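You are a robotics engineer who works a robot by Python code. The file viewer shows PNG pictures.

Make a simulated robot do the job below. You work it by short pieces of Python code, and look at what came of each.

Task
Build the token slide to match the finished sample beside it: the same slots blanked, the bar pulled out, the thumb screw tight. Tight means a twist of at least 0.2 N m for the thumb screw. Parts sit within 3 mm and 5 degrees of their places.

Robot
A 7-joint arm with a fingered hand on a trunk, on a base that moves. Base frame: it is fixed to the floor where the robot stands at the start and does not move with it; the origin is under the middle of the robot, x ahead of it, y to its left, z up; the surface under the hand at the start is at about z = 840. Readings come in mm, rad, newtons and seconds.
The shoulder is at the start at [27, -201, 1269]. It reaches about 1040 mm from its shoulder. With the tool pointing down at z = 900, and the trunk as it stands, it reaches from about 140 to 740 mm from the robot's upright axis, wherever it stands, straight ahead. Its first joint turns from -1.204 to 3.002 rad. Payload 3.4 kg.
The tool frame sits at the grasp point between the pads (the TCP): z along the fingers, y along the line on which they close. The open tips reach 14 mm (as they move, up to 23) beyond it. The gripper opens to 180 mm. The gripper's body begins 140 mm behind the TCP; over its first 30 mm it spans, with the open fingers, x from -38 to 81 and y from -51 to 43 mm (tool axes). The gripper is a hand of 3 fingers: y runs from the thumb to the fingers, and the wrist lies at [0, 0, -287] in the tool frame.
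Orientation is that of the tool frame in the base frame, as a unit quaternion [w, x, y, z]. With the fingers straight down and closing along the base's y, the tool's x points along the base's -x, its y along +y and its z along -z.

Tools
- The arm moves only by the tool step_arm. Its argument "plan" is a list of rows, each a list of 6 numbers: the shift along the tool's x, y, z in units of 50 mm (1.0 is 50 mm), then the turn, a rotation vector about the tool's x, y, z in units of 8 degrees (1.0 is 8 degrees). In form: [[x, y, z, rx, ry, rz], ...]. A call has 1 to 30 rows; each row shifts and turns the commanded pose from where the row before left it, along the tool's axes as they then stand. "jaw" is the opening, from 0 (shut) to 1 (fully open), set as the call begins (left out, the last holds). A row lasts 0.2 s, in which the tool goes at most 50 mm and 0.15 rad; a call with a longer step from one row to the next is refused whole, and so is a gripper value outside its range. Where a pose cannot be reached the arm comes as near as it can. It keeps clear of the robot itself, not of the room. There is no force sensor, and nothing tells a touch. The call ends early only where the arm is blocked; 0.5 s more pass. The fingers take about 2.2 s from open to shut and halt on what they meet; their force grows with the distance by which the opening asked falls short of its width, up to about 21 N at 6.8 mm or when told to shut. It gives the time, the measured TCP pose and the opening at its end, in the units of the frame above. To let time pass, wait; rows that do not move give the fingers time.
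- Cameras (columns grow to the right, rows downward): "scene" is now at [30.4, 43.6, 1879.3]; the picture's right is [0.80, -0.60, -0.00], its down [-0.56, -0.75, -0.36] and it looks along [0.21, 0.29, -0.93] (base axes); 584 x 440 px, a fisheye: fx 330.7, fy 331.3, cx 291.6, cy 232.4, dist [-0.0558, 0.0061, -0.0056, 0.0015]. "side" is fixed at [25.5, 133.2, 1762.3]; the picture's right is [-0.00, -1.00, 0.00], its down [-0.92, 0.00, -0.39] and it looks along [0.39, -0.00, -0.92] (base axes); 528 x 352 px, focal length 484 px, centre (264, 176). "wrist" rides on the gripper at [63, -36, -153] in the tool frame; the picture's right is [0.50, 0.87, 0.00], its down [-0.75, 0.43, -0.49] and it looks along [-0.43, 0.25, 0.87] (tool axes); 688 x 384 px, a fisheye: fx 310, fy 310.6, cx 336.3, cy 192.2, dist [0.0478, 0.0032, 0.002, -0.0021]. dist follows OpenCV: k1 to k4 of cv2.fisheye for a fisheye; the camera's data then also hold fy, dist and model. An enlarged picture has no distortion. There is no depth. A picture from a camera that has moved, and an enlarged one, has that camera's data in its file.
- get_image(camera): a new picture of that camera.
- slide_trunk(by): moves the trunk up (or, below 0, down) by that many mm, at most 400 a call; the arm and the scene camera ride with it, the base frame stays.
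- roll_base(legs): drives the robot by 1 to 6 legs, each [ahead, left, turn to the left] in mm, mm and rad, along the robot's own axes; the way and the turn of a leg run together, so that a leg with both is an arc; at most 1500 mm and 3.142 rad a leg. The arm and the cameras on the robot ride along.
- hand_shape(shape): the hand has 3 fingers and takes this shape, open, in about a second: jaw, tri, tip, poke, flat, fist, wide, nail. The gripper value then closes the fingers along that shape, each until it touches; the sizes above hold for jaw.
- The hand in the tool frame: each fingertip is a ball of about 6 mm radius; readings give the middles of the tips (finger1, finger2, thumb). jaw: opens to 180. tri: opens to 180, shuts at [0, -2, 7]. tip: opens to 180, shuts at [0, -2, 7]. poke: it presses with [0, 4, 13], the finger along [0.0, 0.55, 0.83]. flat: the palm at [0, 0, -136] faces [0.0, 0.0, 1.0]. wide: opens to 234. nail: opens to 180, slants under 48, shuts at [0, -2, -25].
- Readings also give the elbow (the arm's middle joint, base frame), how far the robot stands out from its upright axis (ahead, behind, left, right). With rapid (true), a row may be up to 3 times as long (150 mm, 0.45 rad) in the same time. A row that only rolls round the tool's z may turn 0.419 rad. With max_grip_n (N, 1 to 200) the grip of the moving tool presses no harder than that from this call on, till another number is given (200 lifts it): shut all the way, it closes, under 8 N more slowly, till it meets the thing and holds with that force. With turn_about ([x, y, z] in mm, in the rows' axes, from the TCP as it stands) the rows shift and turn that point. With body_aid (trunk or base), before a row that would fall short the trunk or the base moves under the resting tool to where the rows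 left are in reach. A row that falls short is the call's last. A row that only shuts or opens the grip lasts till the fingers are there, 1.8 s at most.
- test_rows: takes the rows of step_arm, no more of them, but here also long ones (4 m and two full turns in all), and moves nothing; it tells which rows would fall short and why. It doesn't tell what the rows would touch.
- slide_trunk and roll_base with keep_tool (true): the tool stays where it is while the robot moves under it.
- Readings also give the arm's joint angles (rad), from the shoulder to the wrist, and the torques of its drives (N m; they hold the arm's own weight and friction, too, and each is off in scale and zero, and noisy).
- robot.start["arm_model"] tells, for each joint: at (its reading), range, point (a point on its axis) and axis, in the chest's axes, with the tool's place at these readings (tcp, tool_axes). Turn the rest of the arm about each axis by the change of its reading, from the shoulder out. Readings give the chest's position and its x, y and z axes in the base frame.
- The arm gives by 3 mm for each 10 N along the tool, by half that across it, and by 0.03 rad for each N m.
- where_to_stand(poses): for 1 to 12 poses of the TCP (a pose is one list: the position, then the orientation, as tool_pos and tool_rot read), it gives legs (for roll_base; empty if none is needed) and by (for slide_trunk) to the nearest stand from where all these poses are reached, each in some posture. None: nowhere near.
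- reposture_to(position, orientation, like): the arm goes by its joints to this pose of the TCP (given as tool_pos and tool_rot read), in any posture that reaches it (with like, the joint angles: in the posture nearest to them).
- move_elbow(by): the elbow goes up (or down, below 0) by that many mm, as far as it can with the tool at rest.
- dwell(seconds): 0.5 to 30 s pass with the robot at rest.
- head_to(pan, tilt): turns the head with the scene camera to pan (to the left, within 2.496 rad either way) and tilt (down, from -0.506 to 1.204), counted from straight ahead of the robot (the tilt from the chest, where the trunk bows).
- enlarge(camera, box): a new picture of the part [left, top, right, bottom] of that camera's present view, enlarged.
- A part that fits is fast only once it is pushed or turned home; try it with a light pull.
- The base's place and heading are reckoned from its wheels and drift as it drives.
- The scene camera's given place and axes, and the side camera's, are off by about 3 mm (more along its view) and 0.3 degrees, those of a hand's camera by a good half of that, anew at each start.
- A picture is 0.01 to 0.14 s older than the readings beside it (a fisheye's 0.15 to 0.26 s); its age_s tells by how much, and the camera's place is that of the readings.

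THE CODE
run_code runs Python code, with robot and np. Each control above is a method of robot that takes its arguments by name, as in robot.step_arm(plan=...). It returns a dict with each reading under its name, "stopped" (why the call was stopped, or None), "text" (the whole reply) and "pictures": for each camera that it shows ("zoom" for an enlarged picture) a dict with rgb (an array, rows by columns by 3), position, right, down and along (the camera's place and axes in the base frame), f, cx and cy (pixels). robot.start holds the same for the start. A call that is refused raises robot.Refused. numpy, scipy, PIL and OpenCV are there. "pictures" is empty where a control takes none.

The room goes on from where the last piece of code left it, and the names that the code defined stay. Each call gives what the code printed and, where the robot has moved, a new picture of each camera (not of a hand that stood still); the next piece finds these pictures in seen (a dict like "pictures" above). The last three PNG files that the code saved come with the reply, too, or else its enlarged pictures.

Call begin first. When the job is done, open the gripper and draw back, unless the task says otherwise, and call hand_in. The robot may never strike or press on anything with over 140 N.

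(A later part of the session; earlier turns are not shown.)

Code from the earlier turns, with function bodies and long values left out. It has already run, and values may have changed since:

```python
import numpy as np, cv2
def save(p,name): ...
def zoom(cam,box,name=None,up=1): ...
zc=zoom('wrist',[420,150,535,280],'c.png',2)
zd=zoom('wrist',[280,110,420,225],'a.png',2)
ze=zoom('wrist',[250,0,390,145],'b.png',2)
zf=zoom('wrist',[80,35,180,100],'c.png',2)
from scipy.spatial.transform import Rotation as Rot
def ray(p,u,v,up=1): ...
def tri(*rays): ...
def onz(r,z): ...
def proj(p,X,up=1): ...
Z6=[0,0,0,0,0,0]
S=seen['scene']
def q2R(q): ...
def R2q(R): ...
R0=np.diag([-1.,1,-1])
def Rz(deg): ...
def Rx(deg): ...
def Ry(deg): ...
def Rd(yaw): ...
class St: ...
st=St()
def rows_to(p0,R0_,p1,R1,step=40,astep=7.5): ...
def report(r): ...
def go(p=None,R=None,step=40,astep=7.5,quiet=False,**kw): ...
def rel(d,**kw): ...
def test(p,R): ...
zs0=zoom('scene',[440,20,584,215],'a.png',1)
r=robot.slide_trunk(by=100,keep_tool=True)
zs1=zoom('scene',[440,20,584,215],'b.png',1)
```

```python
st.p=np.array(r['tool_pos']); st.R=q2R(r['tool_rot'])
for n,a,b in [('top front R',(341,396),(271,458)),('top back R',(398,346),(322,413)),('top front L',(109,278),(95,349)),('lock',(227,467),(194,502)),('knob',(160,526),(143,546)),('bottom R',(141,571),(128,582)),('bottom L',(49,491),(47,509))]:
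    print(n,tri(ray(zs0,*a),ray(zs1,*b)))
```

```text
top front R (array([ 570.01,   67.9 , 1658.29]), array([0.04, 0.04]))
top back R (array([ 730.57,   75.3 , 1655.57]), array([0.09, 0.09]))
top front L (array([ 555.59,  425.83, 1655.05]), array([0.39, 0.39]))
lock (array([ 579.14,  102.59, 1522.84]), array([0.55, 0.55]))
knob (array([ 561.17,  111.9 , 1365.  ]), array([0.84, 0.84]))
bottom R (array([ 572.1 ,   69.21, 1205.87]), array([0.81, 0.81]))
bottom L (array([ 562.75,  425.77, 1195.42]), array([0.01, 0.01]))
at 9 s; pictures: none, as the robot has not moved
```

```python
V={}
def snap(name,X,half,file=None,up=2,cam='wrist',src=None):
    """zoom centred on world point X, half-size in px of the raw picture"""
    P=src if src is not None else robot.get_image(camera=cam)['pictures'][cam]
    u,v=proj(P,X)
    H,W=P['rgb'].shape[:2]
    hw=half if cam!='side' else half*1.5
    box=[u-hw,v-half,u+hw,v+half]
    box=[max(0,box[0]),max(0,box[1]),min(W,box[2]),min(H,box[3])]
    z=zoom(cam,[int(round(b)) for b in box],file,up)
    z['cmd']=(st.p.copy(),st.R.copy()); z['meas']=(np.array(st.last['tool_pos']),q2R(st.last['tool_rot']))
    V[name]=z
    return z
r=go([400,270,1020],Rd(-30)@np.eye(3),jaw=1.0,step=30,astep=6)
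print(r['stands out'],r['joint angles'],r['elbow'])
snap('f1',[505,292,895],75,'a.png')
zz=zoom('side',[100,0,300,135],'b.png',2)
snap('wr1',[400,270,1290],45,'c.png',cam='scene',up=1)
```

```text
t 11.0 cmd [ 400.  270. 1020.] meas-cmd [-0.3 -0.5 -0.6] rot err deg [ 0.11 -0.03  0.09] w 179.8 stop None
[503.0, 256.0, 362.0, 270.0] [1.314, -0.188, -1.515, 1.632, 1.316, -1.688, 0.75] [381.4, -97.3, 1274.2]
at 11 s; pictures: scene, wrist, side, a.png, b.png, c.png
```

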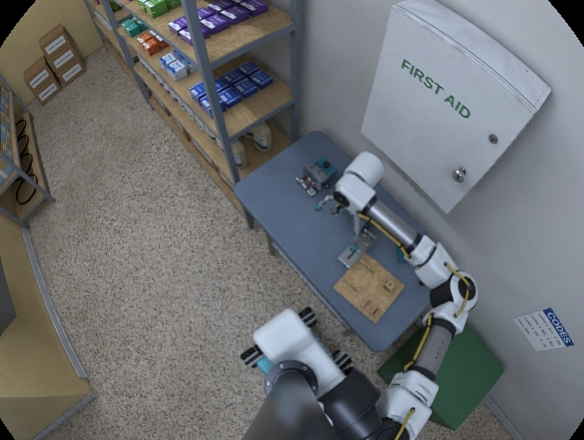

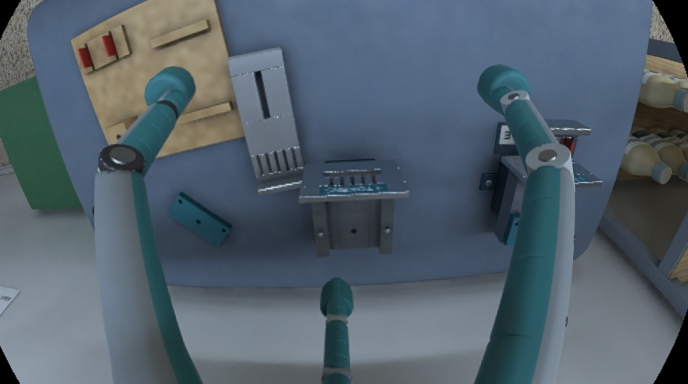

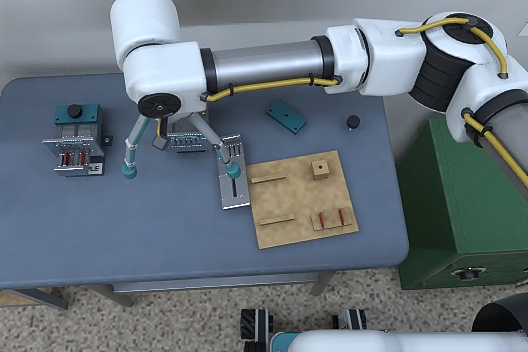

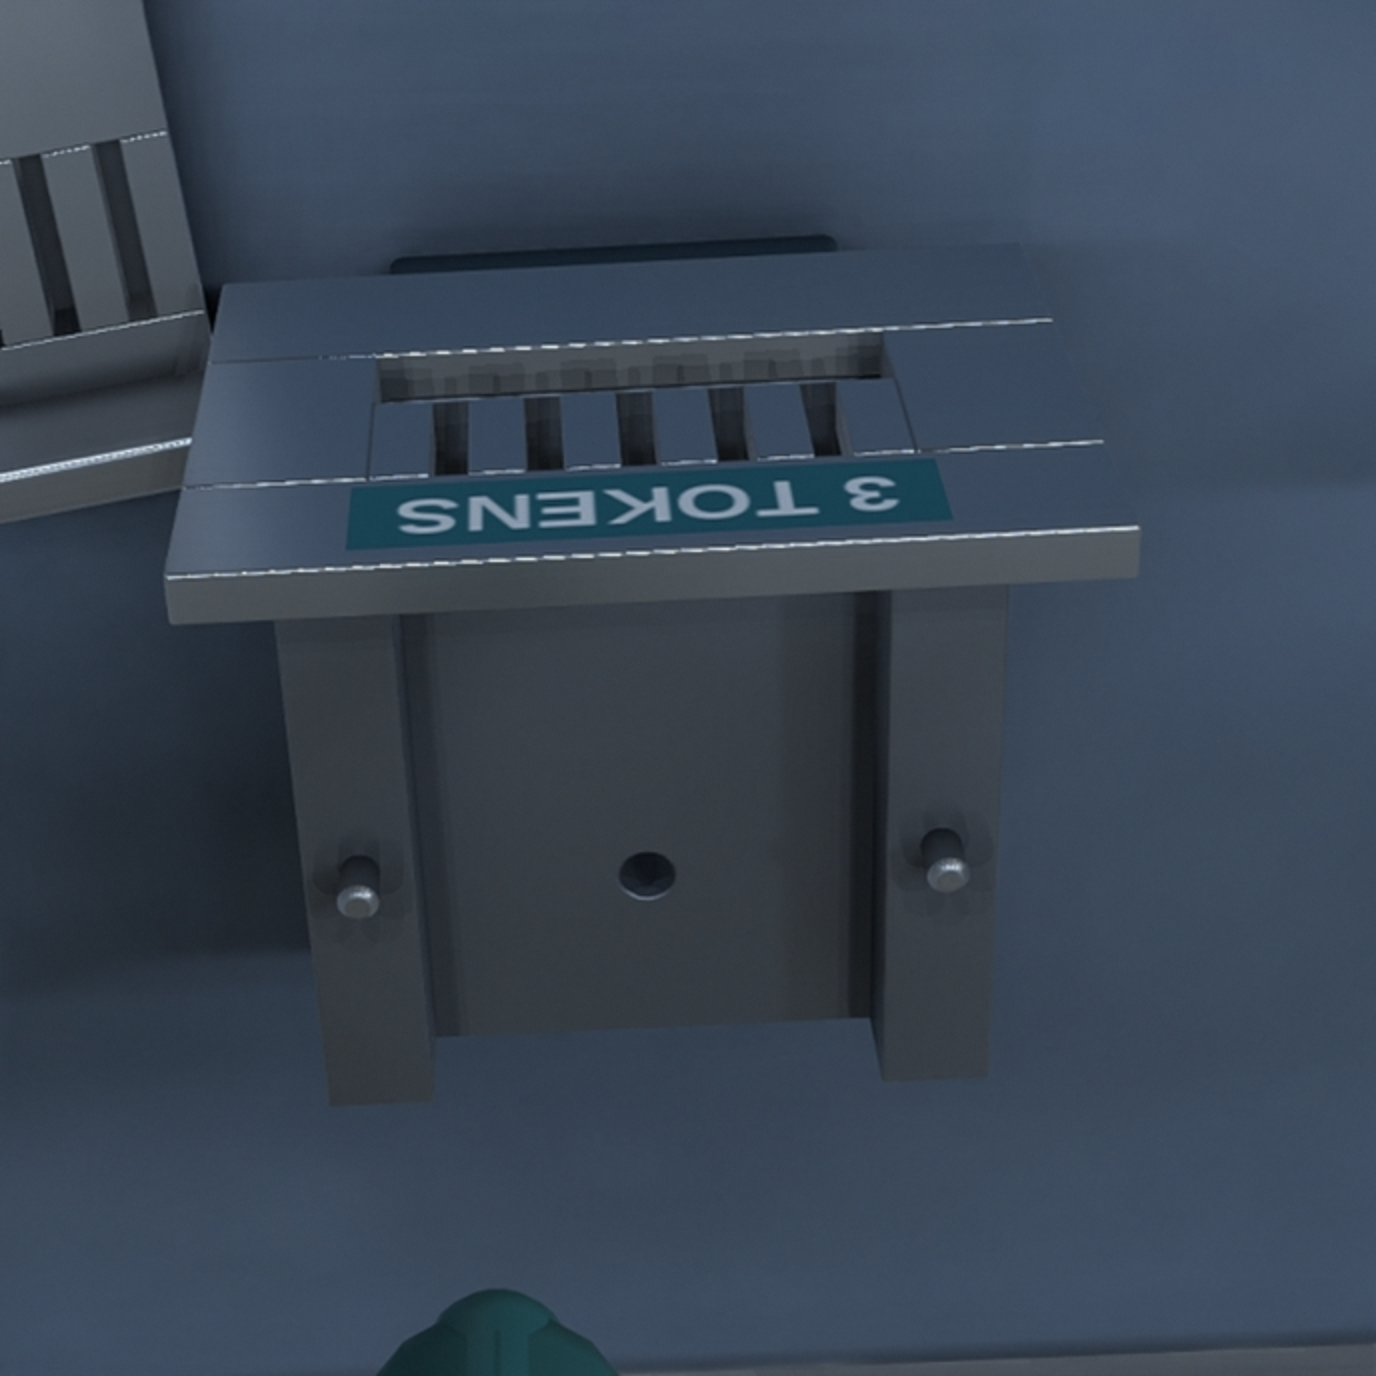

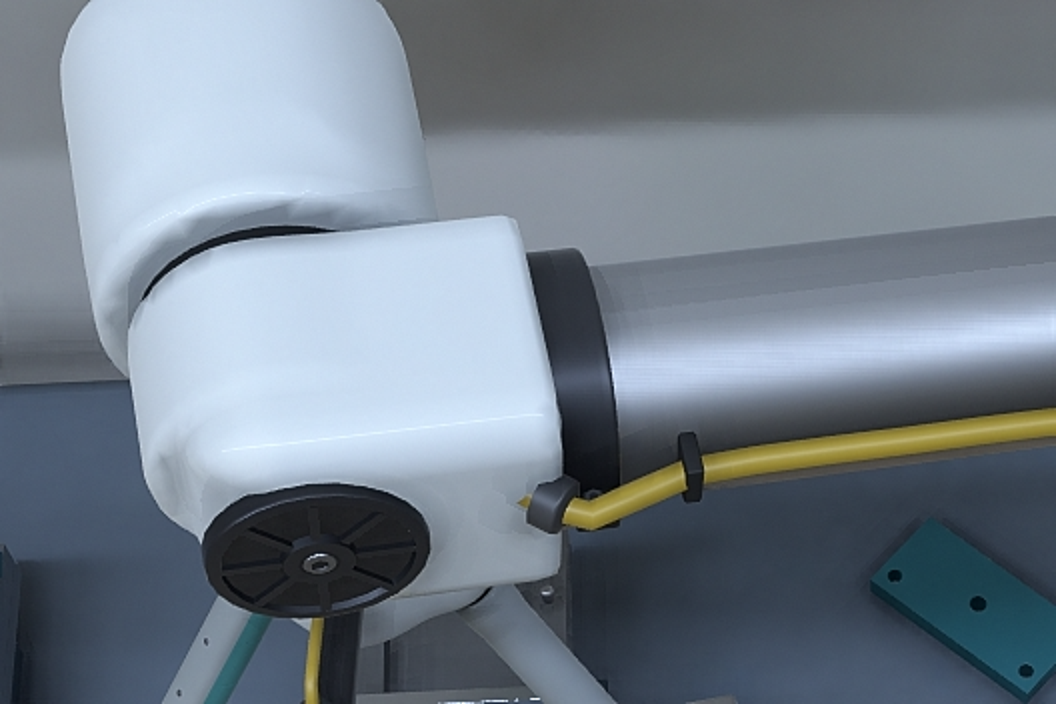

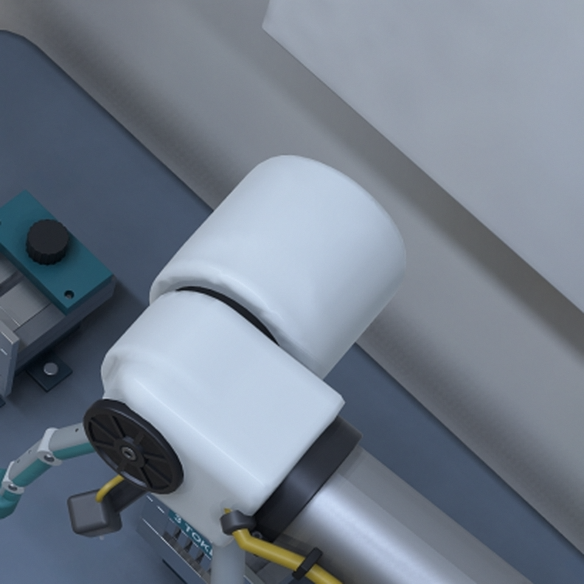

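```python
def Rt(yaw,pitch): return Ry(-pitch)@Rd(yaw)   # pitch>0: fingers point forward, wrist toward the robot
print(Rt(-30,45)[:,2])
for p,R in [([420,280,1080],Rt(-30,45)),([420,100,1080],Rt(-30,45)),([420,280,980],Rt(-30,40)),([420,400,1000],Rx(20)@Rt(-30,10)),([400,420,1000],Rx(25)@Rt(10,0))]:
    print(p,test(p,R).split('\n')[0])
zc0=snap('cabR_s',[570,69,1203],25,'a.png',cam='scene',up=1)
zc1=snap('cabL_s',[563,426,1198],25,'b.png',cam='scene',up=1)
```

```text
[ 0.71  0.   -0.71]
[420, 280, 1080] every row is in reach
[420, 100, 1080] every row is in reach
[420, 280, 980] every row is in reach
[420, 400, 1000] every row is in reach
[400, 420, 1000] every row is in reach
at 11 s; pictures: scene, wrist, side, a.png, b.png
```

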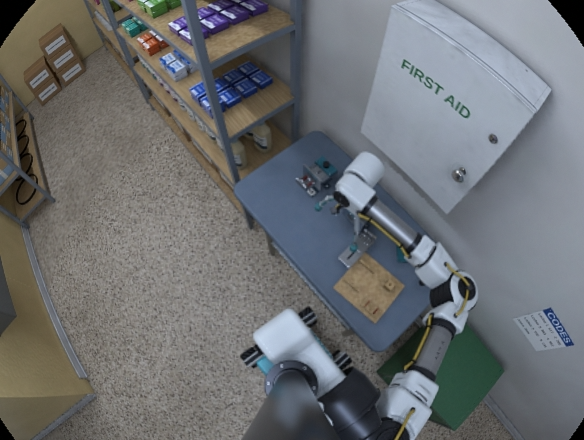

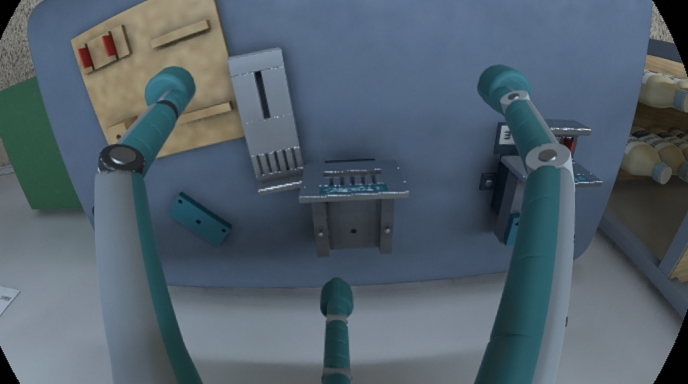

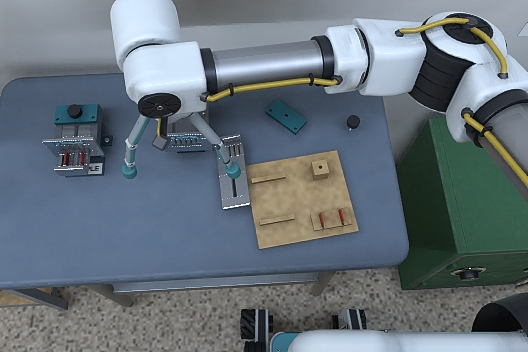

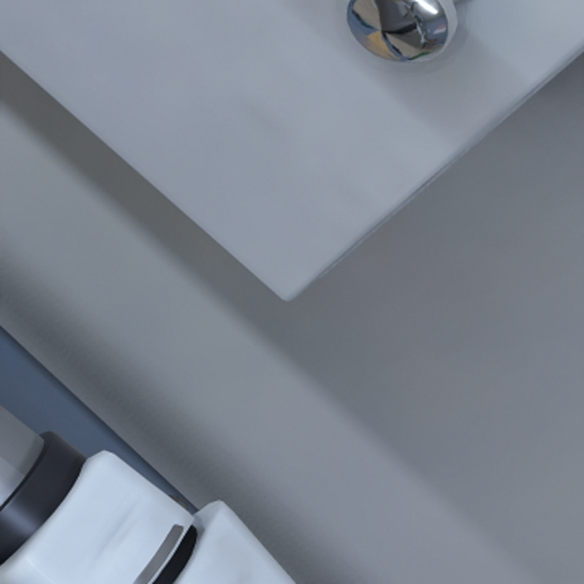

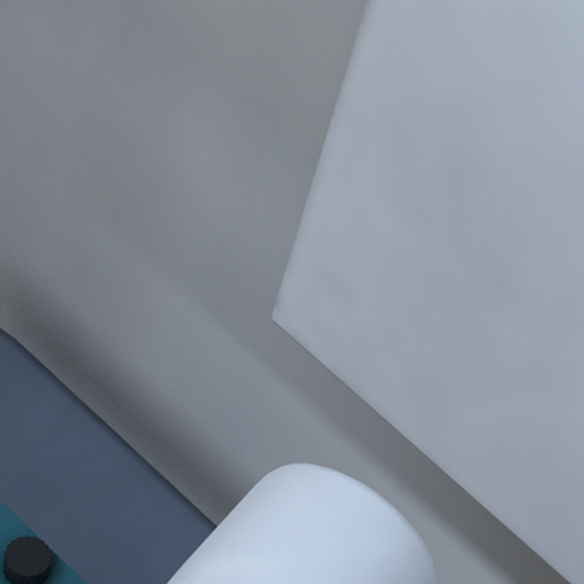

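```python
r=go([420,280,1080],Rt(-30,45),step=30,astep=5)
print(r['stands out'],r['joint angles'],r['elbow'])
W=robot.get_image(camera='wrist')['pictures']['wrist']
for X in [[570,69,1203],[563,426,1198],[470,292,900]]: print(proj(W,X))
snap('f2',[495,292,890],55,'a.png',src=W)
snap('cabR_w',[570,69,1203],35,'b.png',up=1,src=W)
snap('cabL_w',[563,426,1198],35,'c.png',up=1,src=W)
```

```text
t 14.0 cmd [ 420.  280. 1080.] meas-cmd [-0.1 -2.   1.5] rot err deg [-0.14 -0.13 -0.06] w 179.8 stop None
[502.0, 256.0, 371.0, 276.0] [1.478, -0.325, -1.857, 1.908, 0.789, -1.873, 1.185] [375.3, -49.6, 1327.2]
[144.41 326.72]
[483.34 329.74]
[351.86   9.42]
at 14 s; pictures: scene, wrist, side, a.png, b.png, c.png
```

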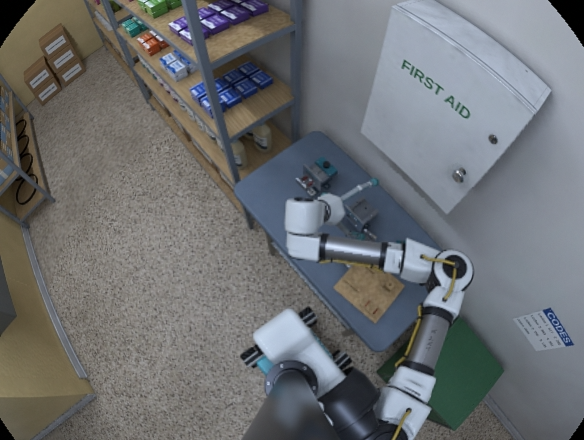

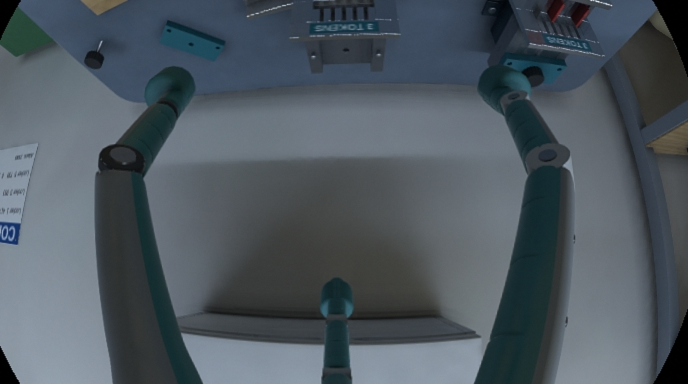

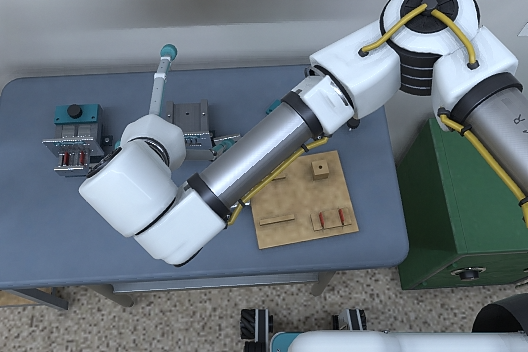

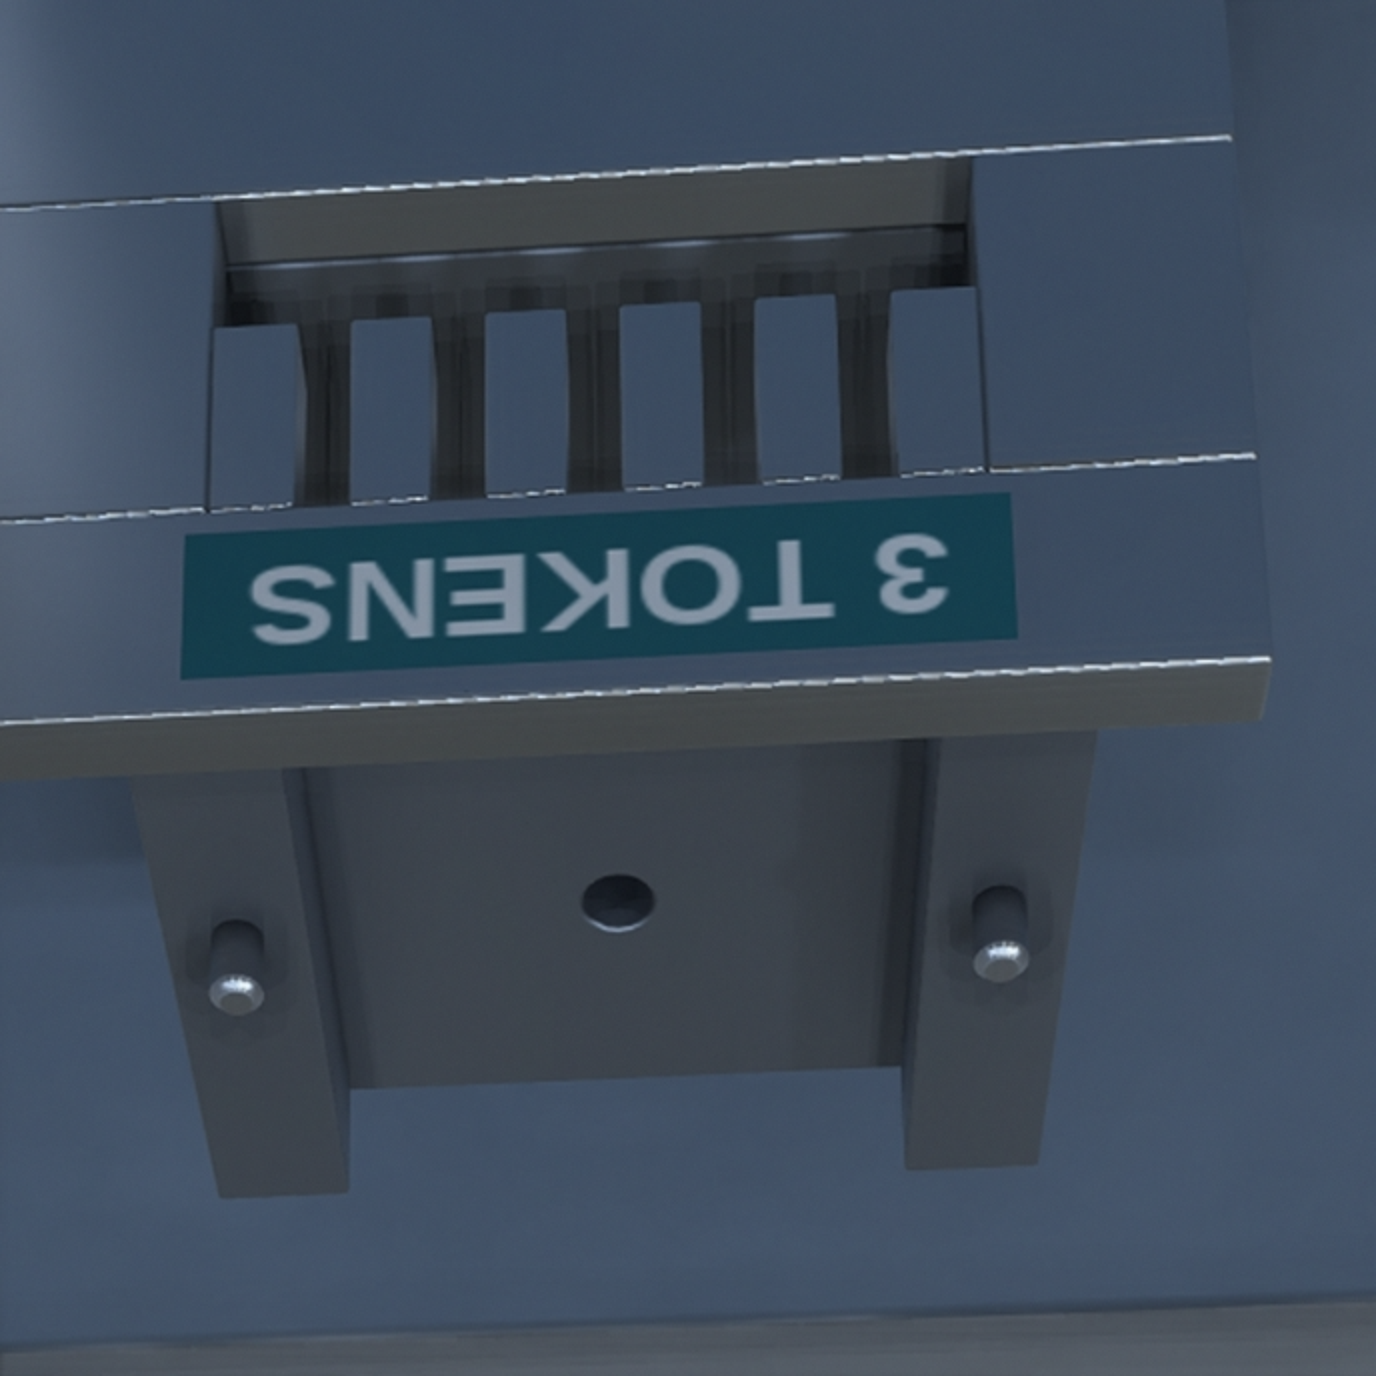

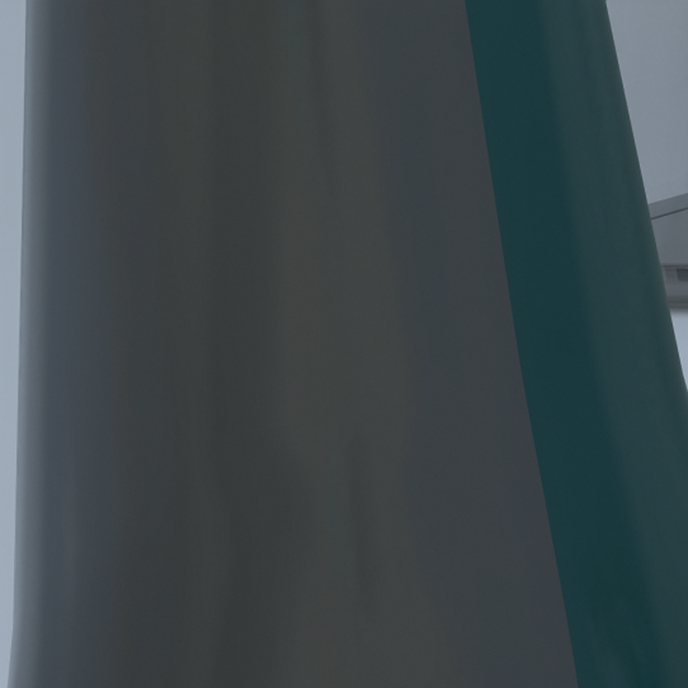

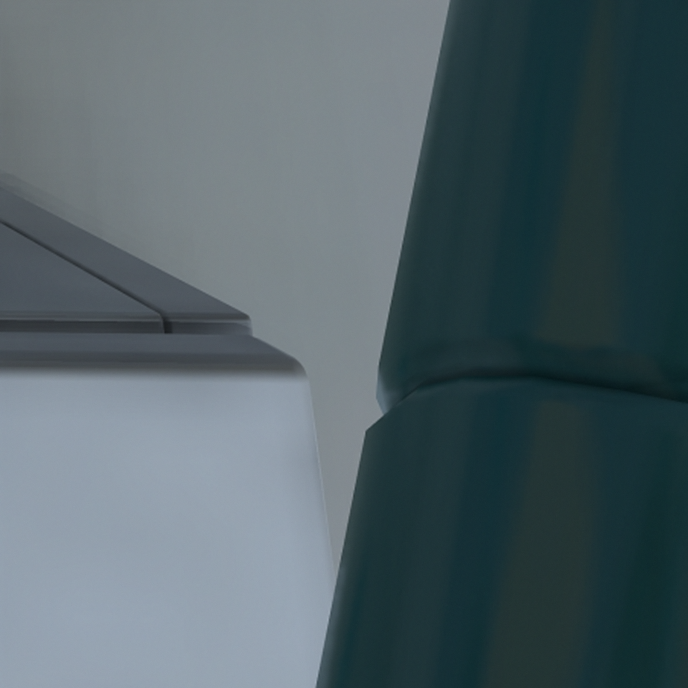

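```python
print('cabL',tri(ray(V['cabL_w'],303,372),ray(V['cabL_s'],272,318)))
snap('s2',[480,520,900],60,'a.png',src=W)
r=go([420,190,1080],step=30,astep=5)
W=robot.get_image(camera='wrist')['pictures']['wrist']
snap('cabR_w',[570,69,1203],35,'b.png',up=1,src=W)
snap('f3',[495,292,890],65,'c.png',src=W)
```

```text
cabL (array([ 550.76,  419.98, 1203.23]), array([2.07, 2.07]))
t 15.1 cmd [ 420.  190. 1080.] meas-cmd [-0.2 -2.3  0.6] rot err deg [ 0.16 -0.21  0.07] w 179.8 stop None
at 15 s; pictures: scene, wrist, side, a.png, b.png, c.png
```

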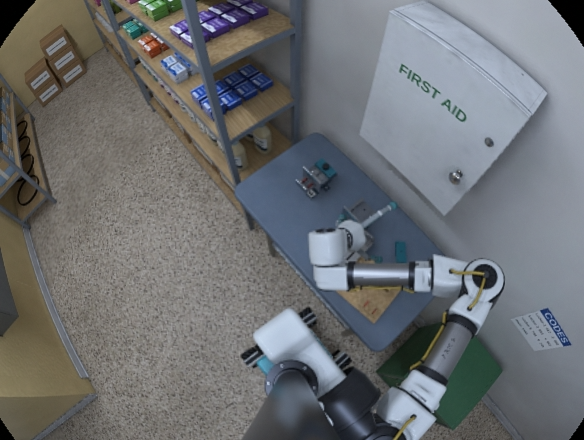

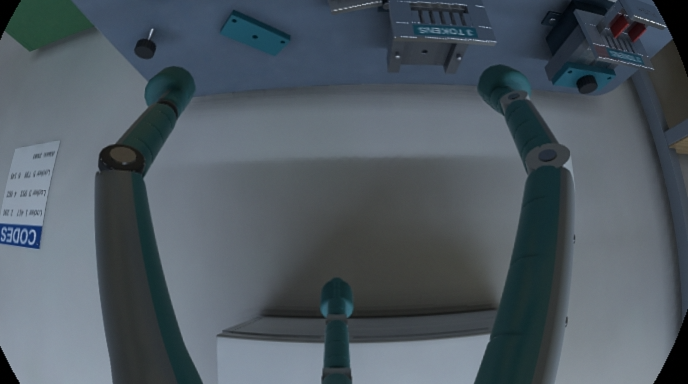

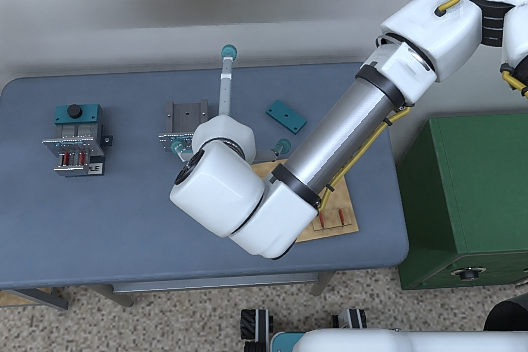

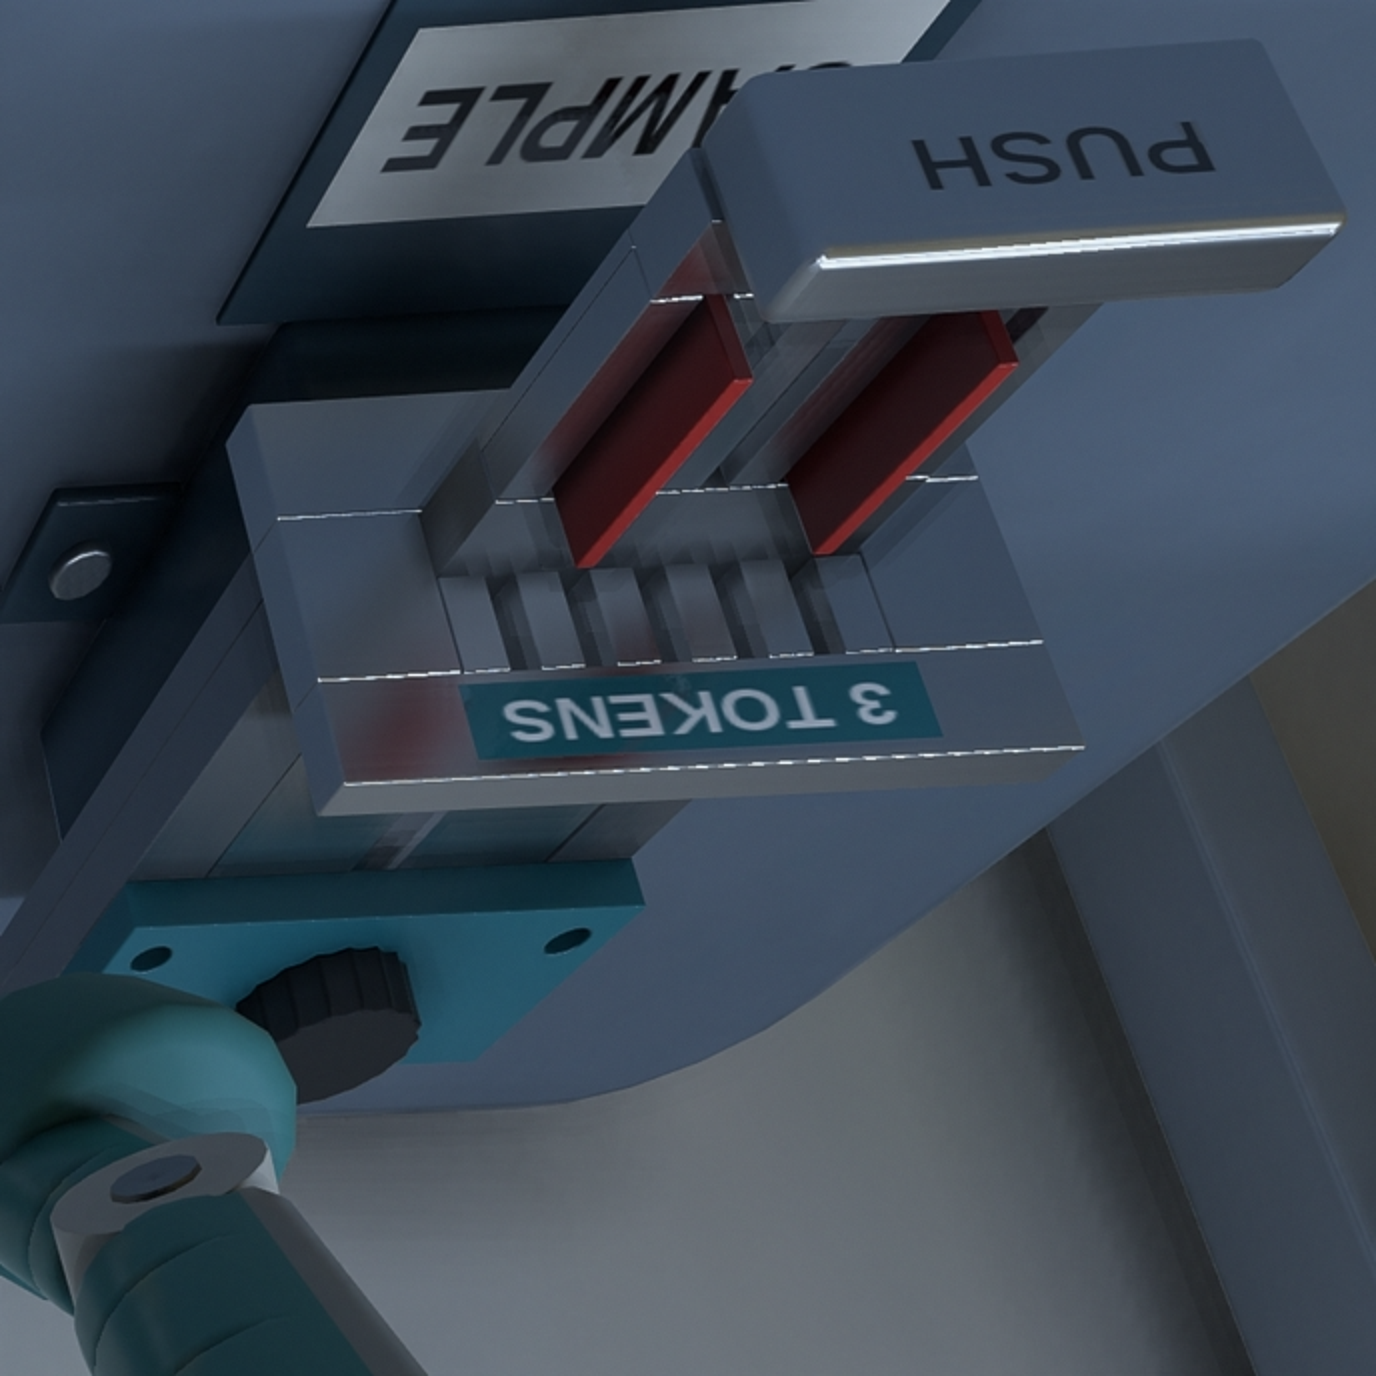

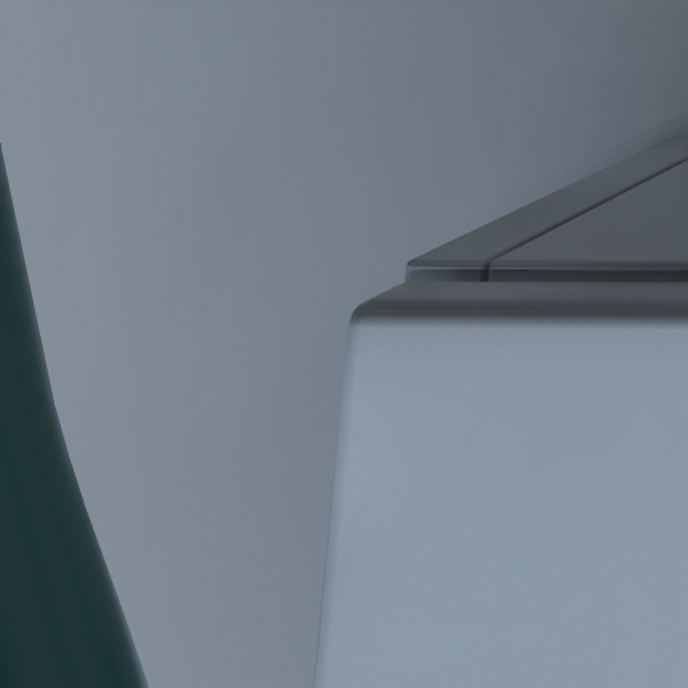

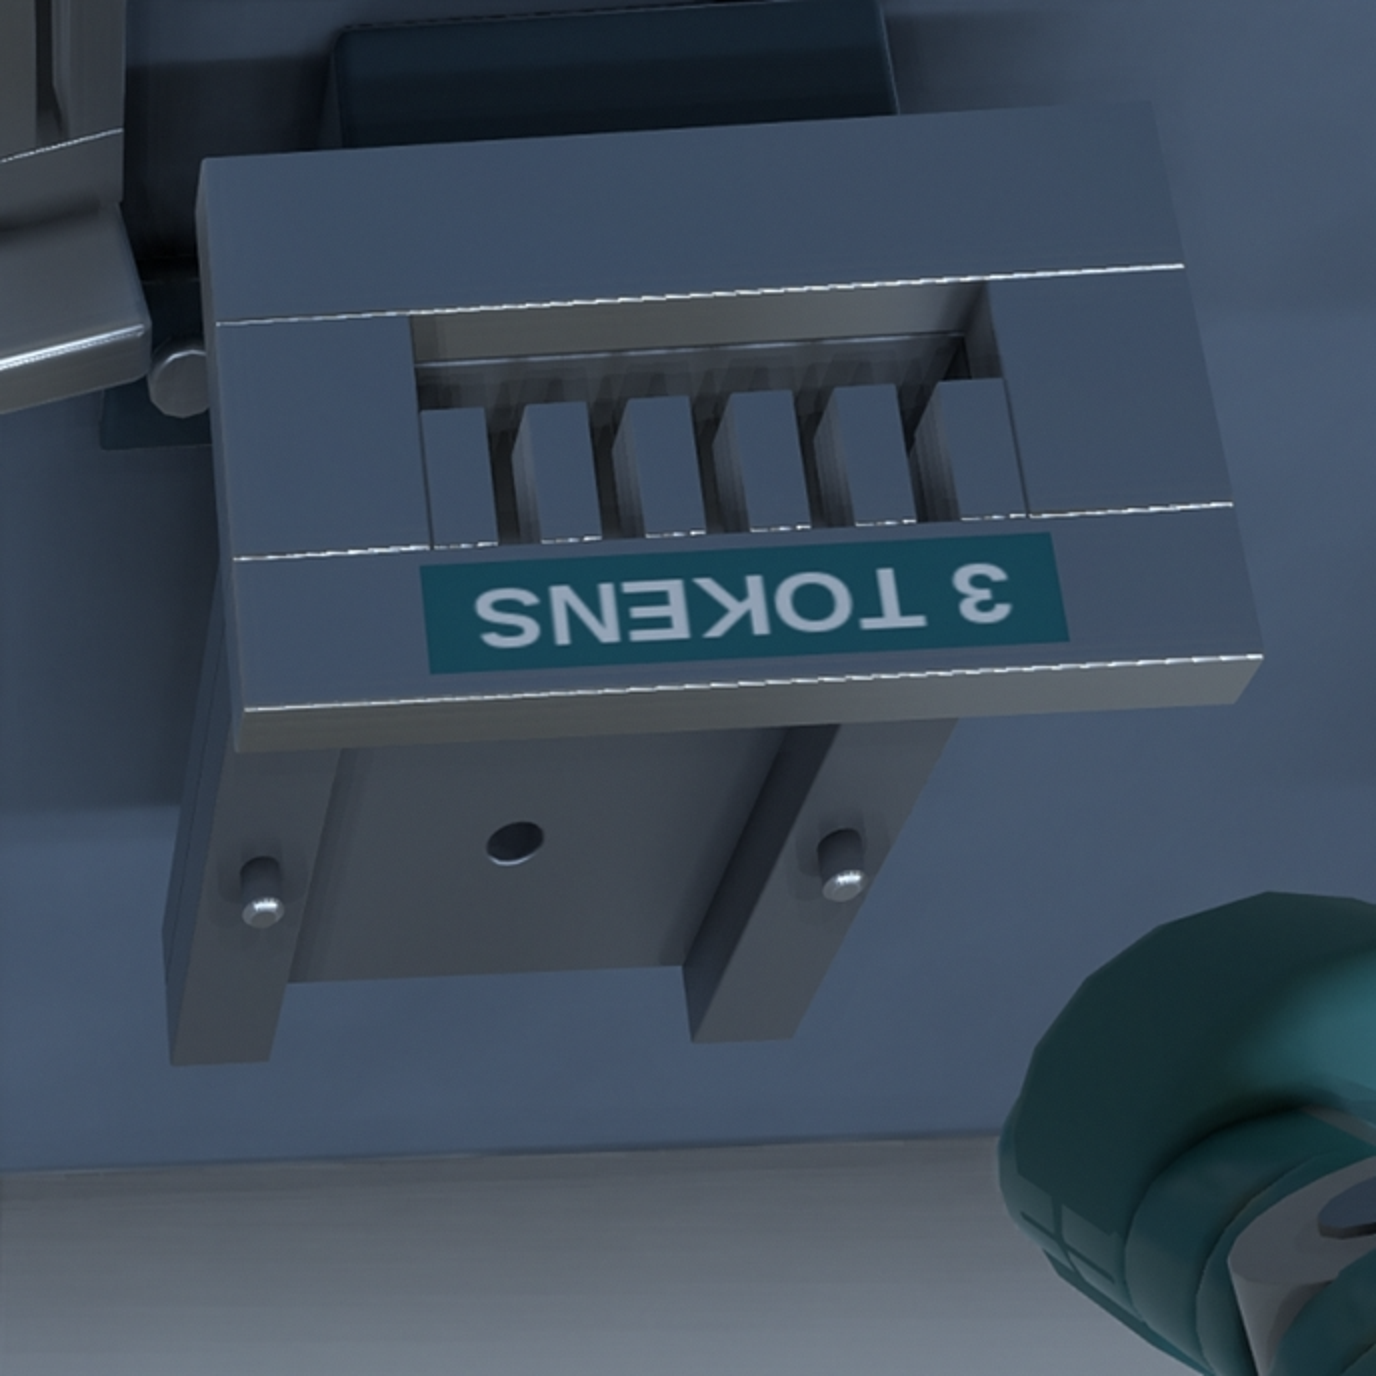

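```python
from scipy.optimize import least_squares
print('cabR',tri(ray(V['cabR_w'],352,316),ray(V['cabR_s'],287,301)))
V['f0']=zd; V['b0']=ze; V['sc0']=zf; V['s0']=zc
for k in ['f0','b0','sc0','s0']: V[k]['pose']='start'
OBS={}
OBS['f0']=dict(ptfR=(457,401),ptfL=(1188,746),ptbR=(436,442),ptbL=(1164,784),pinR=(340,783),pinL=(815,993),hole=(543,894),wbR=(604,340),wbL=(997,528),rRo=(187,960),rRi=(275,997),fbR=(299,960),fbL=(643,1103),rLi=(646,1152),rLo=(731,1187),lbR=(599,418),ltL=(1058,672),lbL=(1042,626))
OBS['f1']=dict(ptfR=(166,577),ptfL=(1139,527),ptbR=(170,625),ptbL=(1138,576),pinR=(357,906),pinL=(949,878),hole=(647,876),wbR=(376,356),wbL=(885,331),wtR=(374,404),wtL=(894,377),rRo=(330,1105),rRi=(433,1101),fbR=(436,1037),fbL=(870,1018),rLi=(884,1080),rLo=(987,1076),lbR=(352,488),ltR=(345,550),ltL=(953,520),lbL=(936,459),slL=(1053,320),shL=(1103,441))
OBS['f2']=dict(ptfL=(1271,659),ptbL=(1262,720),pinR=(237,1000),pinL=(1002,967),hole=(618,903),wbR=(217,201),wbL=(974,154),wtR=(214,328),wtL=(975,287),rRo=(220,1198),rRi=(348,1192),fbR=(350,1089),fbL=(901,1067),rLi=(906,1170),rLo=(1038,1164),lbR=(185,535),ltR=(180,680),ltL=(1018,638),lbL=(1011,492),slL=(1231,138),shL=(1255,456))
OBS['f3']=dict(ptfR=(245,710),ptfL=(1263,657),ptbR=(236,752),ptbL=(1234,704),pinR=(263,916),pinL=(845,888),hole=(514,843),wbR=(412,315),wbL=(987,279),wtR=(420,411),wtL=(1003,378),rRo=(171,1066),rRi=(269,1061),fbL=(683,966),rLi=(692,1043),rLo=(794,1038),lbR=(419,566),ltR=(430,674),ltL=(1070,640),lbL=(1051,533),slL=(1184,266),shL=(1233,505))
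def camR(z): 
    M=np.array([z['right'],z['down'],z['along']],float).T
    U,_,Vt=np.linalg.svd(M); return U@Vt
def posekey(k): return tuple(np.round(V[k]['position'],0))
def BA(OBS,sp=0.8,sr=0.12,fixed=None,verbose=True):
    names=sorted({n for o in OBS.values() for n in o})
    names=[n for n in names if len({posekey(k) for k,o in OBS.items() if n in o})>=2]
    X0=np.array([tri(*[ray(V[k],*o[n],2) for k,o in OBS.items() if n in o])[0] for n in names])
    pk=sorted({posekey(k) for k in OBS})
    idx={n:i for i,n in enumerate(names)}
    data=[(k,pk.index(posekey(k)),camR(V[k]),np.array(V[k]['position'],float),np.array([idx[n] for n in o if n in idx]),np.array([o[n] for n in o if n in idx],float),V[k]['rgb'].shape[1]==528) for k,o in OBS.items() if any(n in idx for n in o)]
    def cam(x,j,R,p,side):
        c=x[6+6*j:12+6*j]; m=x[:6] if not side else np.zeros(6)
        Rc=Rot.from_rotvec(np.radians(c[3:])).as_matrix()
        piv=p+R@np.array([0,0,169.])
        return Rc@R@Rot.from_rotvec(np.radians(m[3:])).as_matrix(), piv+Rc@(p+R@m[:3]-piv)+c[:3]
    sides={j for k,j,R,p,ii,uv,s in data if s}
    def res(x,split=False):
        X=x[6+6*len(pk):].reshape(-1,3); out=[];d={}
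        for k,j,R,p,ii,uv,s in data:
            Rc,pc=cam(x,j,R,p,s); c=(X[ii]-pc)@Rc; z=V[k]
            e=(np.c_[z['cx']+z['f']*c[:,0]/c[:,2],z['cy']+z['f']*c[:,1]/c[:,2]]+0.5)*2-0.5-uv
            out.append(e.ravel()/1.5); d[k]=e
        if split: return d
        out+= [x[:3]/1.7,x[3:6]/0.17]
        for j in range(len(pk)):
            out+=[x[6+6*j:9+6*j]/(sp if j not in sides else 5),x[9+6*j:12+6*j]/(sr if j not in sides else 0.3)]
        return np.concatenate(out)
    s=least_squares(res,np.r_[np.zeros(6+6*len(pk)),X0.ravel()],loss='soft_l1',f_scale=2.0)
    x=s.x;P=dict(zip(names,x[6+6*len(pk):].reshape(-1,3)))
    if verbose:
        print('mount',x[:6])
        e=res(x,True)
        for k,j,R,p,ii,uv,sd in data: print(k,'corr',x[6+6*j:12+6*j],'rms',np.sqrt((e[k]**2).mean()).round(2),'worst',names[ii[np.argmax((e[k]**2).sum(1))]],np.abs(e[k]).max().round(1))
    cams={k:cam(x,j,R,p,s_) for k,j,R,p,ii,uv,s_ in data}
    return P,x[:6],cams
P,mount,cams=BA(OBS)
d=(P['ptfL']-P['ptfR'])+(P['rLo']-P['rRo'])+(P['pinL']-P['pinR']); yawF=np.degrees(np.arctan2(-d[0],d[1])); print('yaw',yawF,'roll',np.degrees(d[2]/d[1]))
O=(P['wbL']+P['wbR'])/2; print(O)
for n in P: print(n,P[n],Rz(yawF).T@(P[n]-O))
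```

```text
cabR (array([ 571.38,   66.41, 1203.5 ]), array([0.95, 0.95]))
mount [ 1.36 -0.19  0.21  0.05 -0.1   0.05]
f0 corr [-0.5  -0.33 -0.49 -0.02  0.01 -0.1 ] rms 2.35 worst fbR 9.9
f1 corr [ 0.46  0.26  0.35 -0.08  0.02  0.14] rms 0.81 worst wbL 2.3
f2 corr [-0.12  0.49 -0.09  0.05  0.05 -0.  ] rms 0.64 worst fbR 2.1
f3 corr [ 0.15 -0.42  0.21  0.05 -0.08 -0.02] rms 0.59 worst wbR 2.0
yaw 3.4565535611771554 roll 0.010748696391655375
[458.31 285.88 898.11]
fbL [555.09 319.63 897.87] [98.64 27.85 -0.24]
fbR [557.57 263.6  898.63] [ 97.74 -28.22   0.52]
hole [532.68 290.07 897.47] [74.49 -0.3  -0.65]
lbL [455.95 315.33 929.91] [-0.58 29.54 31.79]
lbR [459.73 256.09 929.58] [ -0.38 -29.83  31.47]
ltL [456.03 315.32 942.54] [-0.5  29.52 44.42]
ltR [459.34 256.03 942.79] [ -0.77 -29.86  44.68]
pinL [518.55 323.98 916.76] [62.43 34.39 18.65]
pinR [522.57 254.67 916.83] [ 62.26 -35.03  18.71]
ptbL [461.06 333.39 944.89] [ 5.61 47.25 46.77]
ptbR [466.55 238.84 945.01] [  5.39 -47.45  46.89]
ptfL [455.53 332.86 944.94] [ 0.06 47.06 46.83]
ptfR [461.22 238.67 945.01] [  0.06 -47.3   46.9 ]
rLi [555.32 319.81 909.91] [98.88 28.01 11.8 ]
rLo [554.25 332.96 910.14] [98.6  41.21 12.02]
rRi [558.78 263.21 909.78] [ 98.93 -28.69  11.67]
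rRo [559.42 250.11 909.96] [ 98.77 -41.81  11.84]
shL [455.28 332.75 927.43] [-0.2  46.96 29.32]
slL [455.62 332.91 897.72] [ 0.15 47.11 -0.39]
wbL [456.72 314.1  897.89] [ 0.12 28.27 -0.23]
wbR [459.9  257.66 898.34] [ -0.12 -28.27   0.23]
wtL [456.24 313.57 910.9 ] [-0.4  27.76 12.79]
wtR [459.77 257.72 910.56] [ -0.24 -28.2   12.44]
at 15 s; pictures: none, as the robot has not moved
```

```python
r=go([440,60,1000],Rt(-30,10),step=30,astep=5)
print(r['stands out'],r['joint angles'],r['elbow'])
W=robot.get_image(camera='wrist')['pictures']['wrist']
snap('c4',[535,80,845],50,'a.png',src=W)
snap('sc4',[529,-56,860],35,'b.png',src=W)
snap('b4',[420,200,850],90,'c.png',src=W)
snap('f4',[495,292,890],75,None,src=W)
```

```text
t 17.5 cmd [ 440.   60. 1000.] meas-cmd [ 1.  -2.8  1.3] rot err deg [ 0.35 -0.2   0.12] w 179.8 stop None
[544.0, 256.0, 239.0, 378.0] [1.522, 0.344, -1.857, 2.175, 1.18, -1.401, 0.845] [389.9, -303.8, 1354.8]
at 18 s; pictures: scene, wrist, side, a.png, b.png, c.png
```

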